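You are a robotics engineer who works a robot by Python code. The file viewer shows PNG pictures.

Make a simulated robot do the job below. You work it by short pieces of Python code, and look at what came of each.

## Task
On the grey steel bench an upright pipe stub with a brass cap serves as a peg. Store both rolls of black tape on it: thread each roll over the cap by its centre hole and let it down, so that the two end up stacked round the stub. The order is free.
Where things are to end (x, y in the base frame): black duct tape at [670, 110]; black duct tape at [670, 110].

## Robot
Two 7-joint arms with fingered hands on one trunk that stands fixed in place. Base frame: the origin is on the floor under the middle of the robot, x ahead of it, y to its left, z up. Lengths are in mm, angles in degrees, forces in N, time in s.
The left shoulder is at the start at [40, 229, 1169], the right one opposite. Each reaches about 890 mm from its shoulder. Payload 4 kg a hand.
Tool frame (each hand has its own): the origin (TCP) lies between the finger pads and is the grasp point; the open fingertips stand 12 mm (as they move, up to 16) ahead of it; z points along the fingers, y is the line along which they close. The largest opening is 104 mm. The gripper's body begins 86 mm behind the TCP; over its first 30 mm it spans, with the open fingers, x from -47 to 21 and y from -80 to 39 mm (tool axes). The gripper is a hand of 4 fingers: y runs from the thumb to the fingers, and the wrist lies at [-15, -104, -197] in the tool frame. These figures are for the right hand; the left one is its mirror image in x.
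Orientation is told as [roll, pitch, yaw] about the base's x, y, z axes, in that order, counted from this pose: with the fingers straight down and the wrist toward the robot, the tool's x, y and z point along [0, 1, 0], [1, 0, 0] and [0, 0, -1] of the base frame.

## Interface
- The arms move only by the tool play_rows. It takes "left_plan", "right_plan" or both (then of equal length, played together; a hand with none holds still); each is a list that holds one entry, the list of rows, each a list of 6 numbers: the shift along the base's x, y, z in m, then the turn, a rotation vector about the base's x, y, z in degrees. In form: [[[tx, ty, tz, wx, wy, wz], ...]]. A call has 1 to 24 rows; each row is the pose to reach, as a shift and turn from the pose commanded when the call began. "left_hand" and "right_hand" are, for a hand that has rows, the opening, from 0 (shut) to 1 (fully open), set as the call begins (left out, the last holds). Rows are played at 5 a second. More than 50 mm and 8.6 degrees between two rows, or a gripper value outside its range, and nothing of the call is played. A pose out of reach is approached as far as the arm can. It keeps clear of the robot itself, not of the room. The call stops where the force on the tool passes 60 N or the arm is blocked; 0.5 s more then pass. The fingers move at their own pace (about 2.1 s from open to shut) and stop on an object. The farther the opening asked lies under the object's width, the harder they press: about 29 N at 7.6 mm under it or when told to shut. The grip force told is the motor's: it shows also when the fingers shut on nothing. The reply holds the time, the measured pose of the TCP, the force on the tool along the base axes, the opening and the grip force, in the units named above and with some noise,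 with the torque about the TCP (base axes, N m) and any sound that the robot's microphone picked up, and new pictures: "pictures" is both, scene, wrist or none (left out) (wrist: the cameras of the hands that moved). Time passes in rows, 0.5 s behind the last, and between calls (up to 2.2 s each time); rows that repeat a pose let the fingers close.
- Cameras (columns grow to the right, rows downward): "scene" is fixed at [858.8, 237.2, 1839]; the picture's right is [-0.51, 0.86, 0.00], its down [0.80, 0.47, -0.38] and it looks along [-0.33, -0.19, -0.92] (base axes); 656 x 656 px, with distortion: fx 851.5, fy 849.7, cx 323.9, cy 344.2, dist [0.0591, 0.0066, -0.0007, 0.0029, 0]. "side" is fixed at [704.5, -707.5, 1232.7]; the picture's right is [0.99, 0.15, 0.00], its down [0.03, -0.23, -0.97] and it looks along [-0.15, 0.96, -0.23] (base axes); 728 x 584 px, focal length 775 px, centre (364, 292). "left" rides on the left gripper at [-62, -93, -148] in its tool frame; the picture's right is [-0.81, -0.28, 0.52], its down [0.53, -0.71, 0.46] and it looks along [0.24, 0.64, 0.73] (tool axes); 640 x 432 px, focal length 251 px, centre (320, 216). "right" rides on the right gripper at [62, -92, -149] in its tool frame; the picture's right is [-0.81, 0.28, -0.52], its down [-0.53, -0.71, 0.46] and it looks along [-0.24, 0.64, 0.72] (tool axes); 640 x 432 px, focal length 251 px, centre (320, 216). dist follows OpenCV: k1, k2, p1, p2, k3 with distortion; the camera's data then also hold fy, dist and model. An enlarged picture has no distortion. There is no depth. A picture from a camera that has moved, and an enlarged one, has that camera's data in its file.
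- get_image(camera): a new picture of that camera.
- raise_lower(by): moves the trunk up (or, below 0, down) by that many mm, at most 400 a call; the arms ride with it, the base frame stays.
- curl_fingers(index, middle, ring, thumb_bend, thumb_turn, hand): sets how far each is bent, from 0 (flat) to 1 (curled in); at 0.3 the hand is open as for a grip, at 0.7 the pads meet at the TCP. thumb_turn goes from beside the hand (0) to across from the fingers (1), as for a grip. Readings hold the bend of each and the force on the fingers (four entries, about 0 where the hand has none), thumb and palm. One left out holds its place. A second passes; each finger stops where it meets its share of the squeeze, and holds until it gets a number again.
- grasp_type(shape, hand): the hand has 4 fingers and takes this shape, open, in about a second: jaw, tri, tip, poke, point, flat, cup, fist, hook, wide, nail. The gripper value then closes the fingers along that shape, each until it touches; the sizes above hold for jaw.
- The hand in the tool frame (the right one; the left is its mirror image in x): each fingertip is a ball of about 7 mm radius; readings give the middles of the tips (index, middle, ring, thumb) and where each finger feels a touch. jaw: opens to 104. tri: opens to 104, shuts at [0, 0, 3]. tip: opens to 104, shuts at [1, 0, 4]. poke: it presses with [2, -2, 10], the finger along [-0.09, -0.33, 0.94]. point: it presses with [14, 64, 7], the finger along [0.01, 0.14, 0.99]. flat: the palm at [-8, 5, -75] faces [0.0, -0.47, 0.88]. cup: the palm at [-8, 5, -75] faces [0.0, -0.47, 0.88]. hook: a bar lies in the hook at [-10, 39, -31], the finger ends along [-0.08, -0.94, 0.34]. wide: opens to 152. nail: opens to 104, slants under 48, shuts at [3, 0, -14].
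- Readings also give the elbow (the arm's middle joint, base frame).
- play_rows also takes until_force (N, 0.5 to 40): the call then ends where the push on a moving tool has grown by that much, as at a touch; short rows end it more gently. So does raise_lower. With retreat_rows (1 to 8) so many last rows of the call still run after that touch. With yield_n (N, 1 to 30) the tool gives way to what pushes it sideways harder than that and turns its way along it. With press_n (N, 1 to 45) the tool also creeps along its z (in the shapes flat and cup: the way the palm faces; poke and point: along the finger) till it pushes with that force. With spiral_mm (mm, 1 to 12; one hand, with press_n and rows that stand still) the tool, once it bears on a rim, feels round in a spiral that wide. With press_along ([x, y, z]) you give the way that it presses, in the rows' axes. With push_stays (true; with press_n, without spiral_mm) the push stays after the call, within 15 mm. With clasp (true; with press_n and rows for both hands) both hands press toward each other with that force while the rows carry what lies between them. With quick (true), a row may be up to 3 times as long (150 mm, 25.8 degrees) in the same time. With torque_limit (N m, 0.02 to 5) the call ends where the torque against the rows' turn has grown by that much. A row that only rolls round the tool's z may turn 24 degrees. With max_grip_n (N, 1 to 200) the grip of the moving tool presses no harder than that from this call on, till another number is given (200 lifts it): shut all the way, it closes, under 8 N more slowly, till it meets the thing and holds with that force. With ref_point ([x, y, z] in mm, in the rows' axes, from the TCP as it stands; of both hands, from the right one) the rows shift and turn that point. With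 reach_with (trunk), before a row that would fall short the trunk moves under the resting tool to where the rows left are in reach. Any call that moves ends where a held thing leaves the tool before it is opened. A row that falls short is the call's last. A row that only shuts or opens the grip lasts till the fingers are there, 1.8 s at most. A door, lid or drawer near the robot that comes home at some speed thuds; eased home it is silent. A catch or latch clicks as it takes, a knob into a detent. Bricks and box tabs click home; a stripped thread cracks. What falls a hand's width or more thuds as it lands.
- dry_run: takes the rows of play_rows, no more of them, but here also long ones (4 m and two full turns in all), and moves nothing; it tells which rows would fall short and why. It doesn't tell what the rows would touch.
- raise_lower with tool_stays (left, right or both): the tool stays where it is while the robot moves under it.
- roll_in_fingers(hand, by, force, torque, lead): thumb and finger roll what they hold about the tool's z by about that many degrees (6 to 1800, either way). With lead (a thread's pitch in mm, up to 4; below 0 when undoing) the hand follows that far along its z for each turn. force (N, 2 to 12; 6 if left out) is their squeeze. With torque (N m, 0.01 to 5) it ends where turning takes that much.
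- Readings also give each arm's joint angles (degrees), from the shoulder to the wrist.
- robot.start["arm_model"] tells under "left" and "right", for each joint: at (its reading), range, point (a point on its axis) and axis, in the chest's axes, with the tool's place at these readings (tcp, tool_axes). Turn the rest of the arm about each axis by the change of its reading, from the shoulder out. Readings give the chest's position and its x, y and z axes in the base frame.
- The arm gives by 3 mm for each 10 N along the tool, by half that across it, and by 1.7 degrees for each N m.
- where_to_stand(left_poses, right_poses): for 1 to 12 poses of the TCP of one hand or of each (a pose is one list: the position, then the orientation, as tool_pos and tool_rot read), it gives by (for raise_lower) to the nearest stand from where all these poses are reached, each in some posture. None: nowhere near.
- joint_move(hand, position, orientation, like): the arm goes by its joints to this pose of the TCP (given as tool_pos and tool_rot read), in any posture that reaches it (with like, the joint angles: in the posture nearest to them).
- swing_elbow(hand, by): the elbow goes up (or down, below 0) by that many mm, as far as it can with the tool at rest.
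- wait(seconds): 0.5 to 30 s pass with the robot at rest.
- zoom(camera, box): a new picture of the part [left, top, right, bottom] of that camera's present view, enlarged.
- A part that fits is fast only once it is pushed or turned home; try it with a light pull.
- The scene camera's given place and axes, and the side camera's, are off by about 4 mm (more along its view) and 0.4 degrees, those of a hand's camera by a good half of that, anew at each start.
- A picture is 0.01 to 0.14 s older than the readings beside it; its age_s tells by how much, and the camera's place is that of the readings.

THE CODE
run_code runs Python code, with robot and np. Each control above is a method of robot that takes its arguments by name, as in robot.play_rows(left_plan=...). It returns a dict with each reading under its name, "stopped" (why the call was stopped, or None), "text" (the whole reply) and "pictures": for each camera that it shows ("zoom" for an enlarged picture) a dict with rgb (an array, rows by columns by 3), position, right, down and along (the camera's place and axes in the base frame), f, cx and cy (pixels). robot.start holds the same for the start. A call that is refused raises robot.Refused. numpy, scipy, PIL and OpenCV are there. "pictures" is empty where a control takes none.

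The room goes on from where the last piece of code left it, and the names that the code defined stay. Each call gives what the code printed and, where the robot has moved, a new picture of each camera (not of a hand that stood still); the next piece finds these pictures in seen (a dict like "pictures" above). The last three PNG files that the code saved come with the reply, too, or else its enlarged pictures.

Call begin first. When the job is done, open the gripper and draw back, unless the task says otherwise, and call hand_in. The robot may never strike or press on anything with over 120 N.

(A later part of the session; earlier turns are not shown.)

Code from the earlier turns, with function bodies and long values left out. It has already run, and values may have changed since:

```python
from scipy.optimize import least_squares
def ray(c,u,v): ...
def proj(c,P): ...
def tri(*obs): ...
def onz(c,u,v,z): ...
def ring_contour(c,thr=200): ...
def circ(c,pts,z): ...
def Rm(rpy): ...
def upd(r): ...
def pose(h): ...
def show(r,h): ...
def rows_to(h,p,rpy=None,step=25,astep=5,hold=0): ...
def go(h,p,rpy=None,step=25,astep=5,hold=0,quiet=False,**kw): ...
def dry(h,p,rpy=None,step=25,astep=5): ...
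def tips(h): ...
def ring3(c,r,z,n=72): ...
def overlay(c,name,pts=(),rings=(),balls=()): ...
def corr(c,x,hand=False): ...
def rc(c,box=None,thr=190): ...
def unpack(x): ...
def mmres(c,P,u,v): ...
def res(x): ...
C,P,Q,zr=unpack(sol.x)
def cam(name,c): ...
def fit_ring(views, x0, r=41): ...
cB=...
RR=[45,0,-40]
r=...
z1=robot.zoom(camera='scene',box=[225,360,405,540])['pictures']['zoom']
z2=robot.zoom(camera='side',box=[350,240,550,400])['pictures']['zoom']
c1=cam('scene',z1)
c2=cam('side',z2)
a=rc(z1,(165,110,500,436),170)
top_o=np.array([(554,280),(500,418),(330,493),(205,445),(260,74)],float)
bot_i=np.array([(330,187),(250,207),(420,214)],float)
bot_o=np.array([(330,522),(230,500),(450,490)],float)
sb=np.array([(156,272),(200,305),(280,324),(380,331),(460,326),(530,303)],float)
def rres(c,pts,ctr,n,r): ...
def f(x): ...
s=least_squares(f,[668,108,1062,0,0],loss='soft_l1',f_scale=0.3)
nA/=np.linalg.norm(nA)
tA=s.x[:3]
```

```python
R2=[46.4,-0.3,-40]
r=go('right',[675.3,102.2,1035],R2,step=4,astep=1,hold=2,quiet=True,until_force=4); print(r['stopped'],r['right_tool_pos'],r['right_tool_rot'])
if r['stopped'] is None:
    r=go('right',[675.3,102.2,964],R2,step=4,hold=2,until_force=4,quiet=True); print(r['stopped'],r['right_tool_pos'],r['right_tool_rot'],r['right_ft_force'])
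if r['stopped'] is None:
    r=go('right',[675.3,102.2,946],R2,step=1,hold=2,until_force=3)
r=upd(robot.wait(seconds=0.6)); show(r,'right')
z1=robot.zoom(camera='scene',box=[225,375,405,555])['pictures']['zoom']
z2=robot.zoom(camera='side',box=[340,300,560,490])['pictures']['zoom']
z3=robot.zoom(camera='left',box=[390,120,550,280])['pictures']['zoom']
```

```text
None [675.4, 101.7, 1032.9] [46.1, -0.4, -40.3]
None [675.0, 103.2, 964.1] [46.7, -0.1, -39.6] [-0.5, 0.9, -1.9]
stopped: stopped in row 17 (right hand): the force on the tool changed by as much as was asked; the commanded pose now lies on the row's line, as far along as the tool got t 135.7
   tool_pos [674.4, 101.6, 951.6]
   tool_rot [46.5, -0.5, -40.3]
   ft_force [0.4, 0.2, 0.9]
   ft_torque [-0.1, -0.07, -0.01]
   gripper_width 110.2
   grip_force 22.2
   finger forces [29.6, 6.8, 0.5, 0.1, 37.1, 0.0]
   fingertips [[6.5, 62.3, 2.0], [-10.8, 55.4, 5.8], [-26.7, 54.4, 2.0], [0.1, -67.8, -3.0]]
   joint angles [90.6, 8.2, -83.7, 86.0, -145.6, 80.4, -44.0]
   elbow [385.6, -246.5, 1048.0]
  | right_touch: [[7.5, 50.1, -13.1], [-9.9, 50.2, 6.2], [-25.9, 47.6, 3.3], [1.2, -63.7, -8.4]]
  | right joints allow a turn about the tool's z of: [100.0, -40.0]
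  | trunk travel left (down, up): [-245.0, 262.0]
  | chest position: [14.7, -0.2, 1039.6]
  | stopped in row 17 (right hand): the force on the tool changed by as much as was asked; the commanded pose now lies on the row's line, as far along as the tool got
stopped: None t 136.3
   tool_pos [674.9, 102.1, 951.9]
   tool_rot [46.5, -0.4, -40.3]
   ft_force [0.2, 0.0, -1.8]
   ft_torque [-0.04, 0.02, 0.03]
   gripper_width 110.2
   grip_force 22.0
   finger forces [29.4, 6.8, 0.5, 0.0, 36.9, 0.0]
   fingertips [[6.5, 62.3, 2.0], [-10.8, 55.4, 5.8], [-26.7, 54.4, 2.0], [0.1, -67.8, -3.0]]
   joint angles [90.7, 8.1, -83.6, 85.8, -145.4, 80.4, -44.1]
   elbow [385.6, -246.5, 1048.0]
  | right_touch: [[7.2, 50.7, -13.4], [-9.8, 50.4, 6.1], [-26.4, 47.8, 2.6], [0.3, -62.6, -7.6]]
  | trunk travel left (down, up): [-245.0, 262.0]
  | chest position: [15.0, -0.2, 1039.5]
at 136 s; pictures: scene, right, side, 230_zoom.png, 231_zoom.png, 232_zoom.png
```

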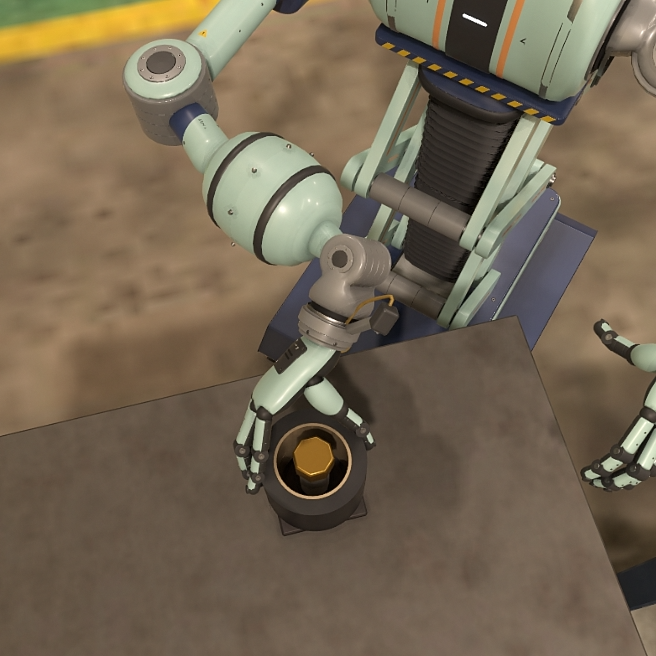

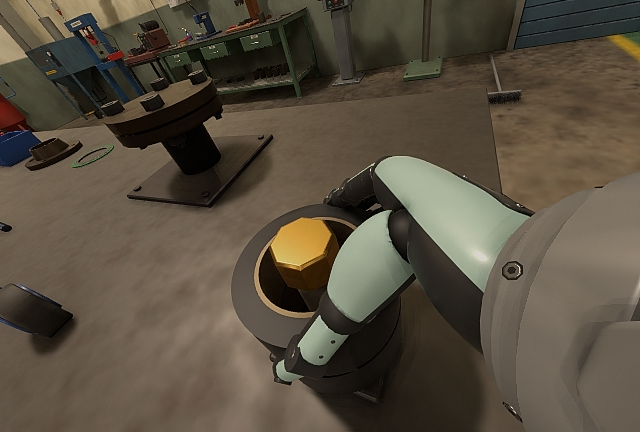

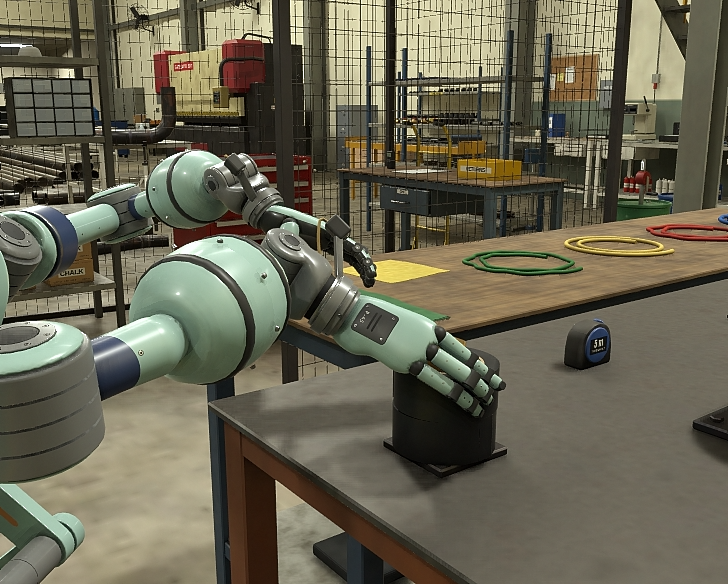

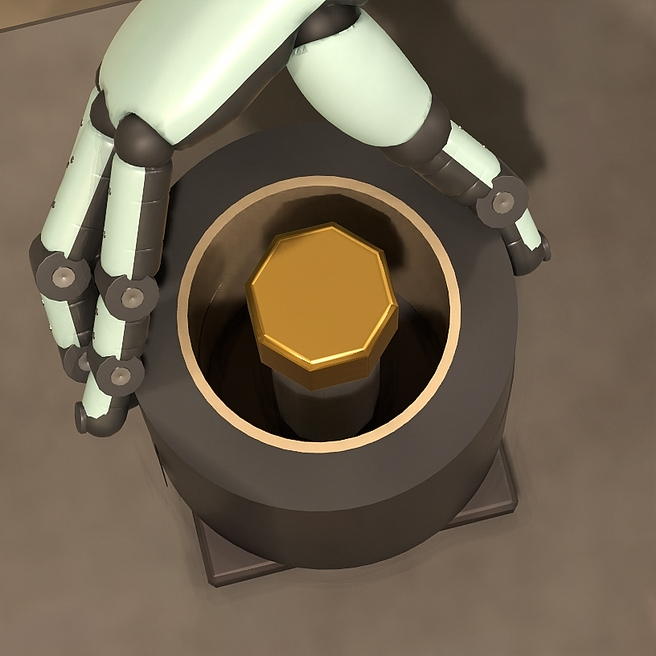

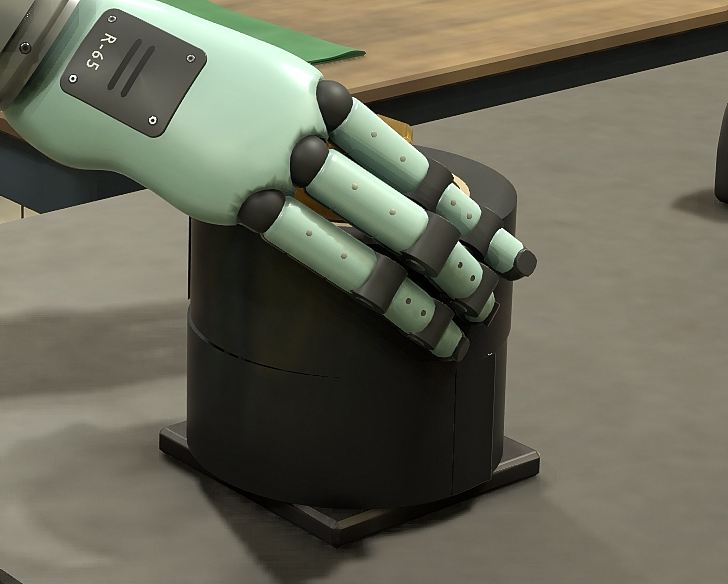

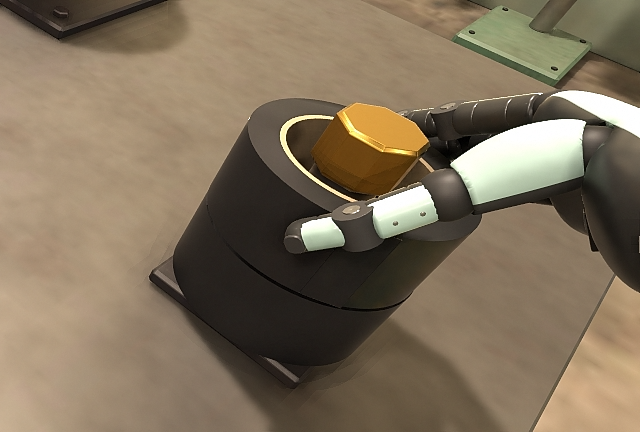

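```python
r=upd(robot.play_rows(right_plan=[[[0,0,-0.001,0,0,0]]*3])); print(r['right_ft_force'])
r=upd(robot.play_rows(right_plan=[[[0]*6]*8],right_hand=0.98)); show(r,'right')
p,R=pose('right')
if r['right_gripper_width']>140:
    r=go('right',p+np.array([-28,-28,65]),None,step=6,until_force=5,quiet=True); print(r['stopped'])
    if r['stopped'] is None:
        r=go('right',[600,-10,1090],None,step=15,quiet=True); print(r['stopped'])
        r=upd(robot.raise_lower(by=120)); print(r['stopped'])
        dry('right',[580,-200,1180],[30,0,-20])
        r=go('right',[580,-200,1180],[30,0,-20],step=15,hold=1)
r=upd(robot.wait(seconds=2))
z1=robot.zoom(camera='scene',box=[225,375,405,555])['pictures']['zoom']
z2=robot.zoom(camera='side',box=[340,300,560,490])['pictures']['zoom']
```

```text
[0.1, 0.0, 1.7]
stopped: None t 140.1
   tool_pos [676.4, 101.0, 949.9]
   tool_rot [46.6, -0.4, -40.4]
   ft_force [-0.7, 0.0, 0.6]
   ft_torque [-0.01, -0.01, -0.01]
   gripper_width 150.8
   grip_force 0.0
   finger forces [0.0, 0.1, 0.0, 0.0, 0.4, 0.1]
   fingertips [[5.9, 81.1, -12.5], [-11.1, 81.1, -12.4], [-26.7, 81.7, -16.4], [-0.1, -81.7, -14.3]]
   joint angles [90.5, 8.1, -83.7, 85.7, -145.6, 80.2, -43.9]
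   elbow [386.7, -246.7, 1046.7]
  | right_touch: [-, -, -, [-3.5, -53.1, -25.2]]
  | right joints allow a turn about the tool's z of: [100.0, -40.0]
  | trunk travel left (down, up): [-245.0, 262.0]
  | chest position: [14.7, -0.3, 1039.6]
None
None
None
every row is in reach
right fingertips at the last pose, as now bent (base frame): [[656.0, -229.0, 1193.0], [651.0, -242.0, 1184.0], [647.0, -257.0, 1180.0], [501.0, -179.0, 1192.0]]
stopped: None t 150.8
   tool_pos [578.6, -200.6, 1178.9]
   tool_rot [30.2, 0.1, -19.9]
   ft_force [0.2, 1.1, -0.4]
   ft_torque [-0.02, 0.0, 0.01]
   gripper_width 150.9
   grip_force 0.1
   finger forces [0.0, 0.0, 0.0, 0.0, 0.1, 0.0]
   fingertips [[5.9, 81.1, -12.5], [-11.1, 81.1, -12.4], [-26.7, 81.7, -16.4], [-0.1, -81.7, -14.3]]
   joint angles [98.0, 54.9, -66.5, 109.5, -106.3, 81.1, -95.8]
   elbow [257.7, -495.2, 1202.5]
  | right joints allow a turn about the tool's z of: [140.0, -50.0]
  | trunk travel left (down, up): [-365.0, 142.0]
  | chest position: [15.2, 0.0, 1160.0]
at 153 s; pictures: scene, right, left, side, 242_zoom.png, 243_zoom.png
```

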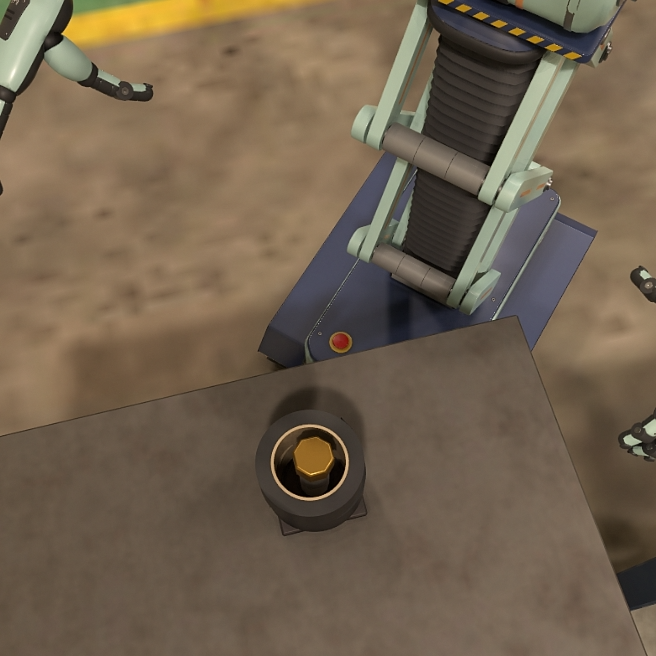

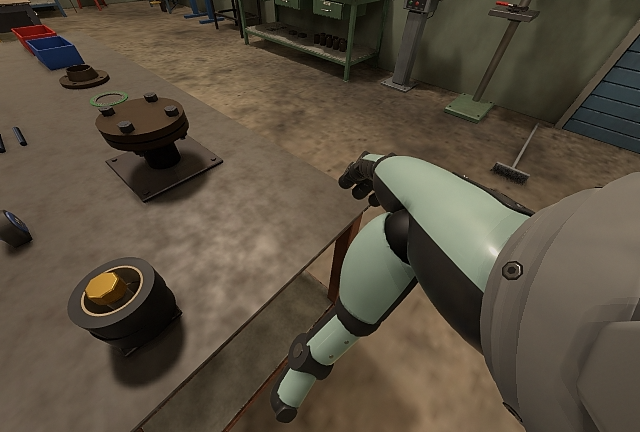

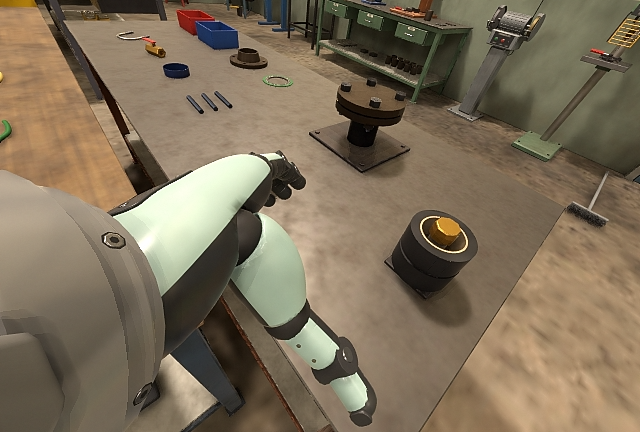

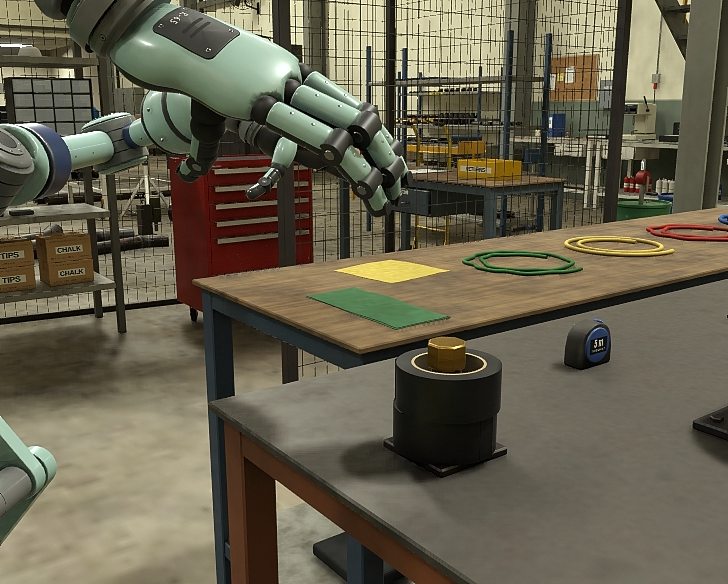

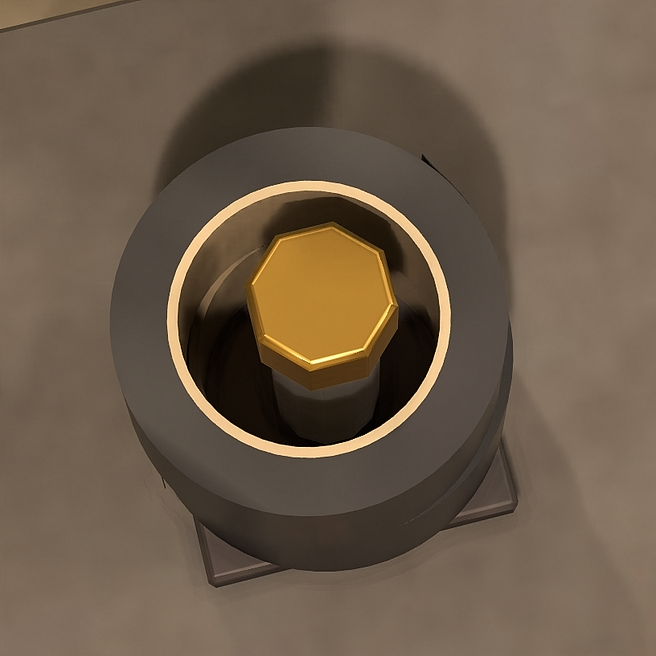

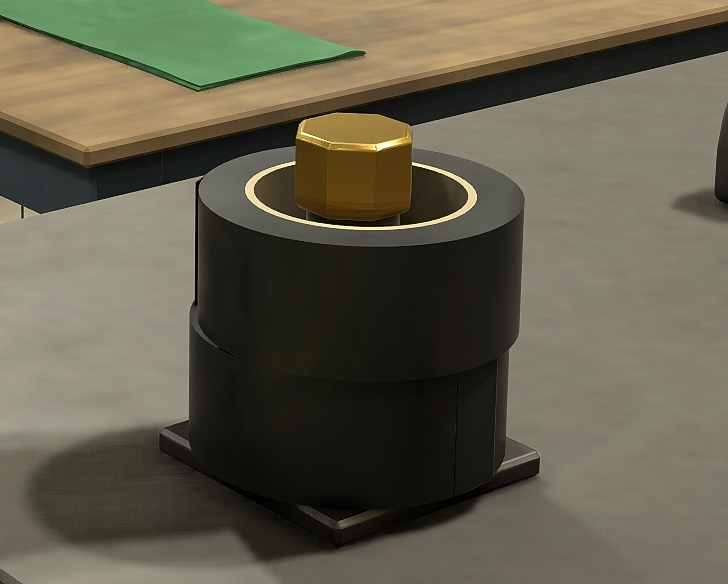

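```python
a=rc(z1,(155,170,460,465),200)
b=np.array([(244,189),(262,171),(290,162),(440,169),(477,199),(450,219),(370,230),(280,216)],float)
print(fit_ring([(cam('scene',z1),a),(cam('side',z2),b)],[672,103,964]), 'lower',cB,'cap',P['cap'])
```

```text
(array([673.77, 103.21, 964.81]), array([0.05, 0.02]), np.float64(0.32554370399912225)) lower [669.64 105.34 916.7 ] cap [670.55 106.07 986.86]
at 153 s; pictures: none, as the robot has not moved
```

Request:
hand_in()

```text
Handed in.
```

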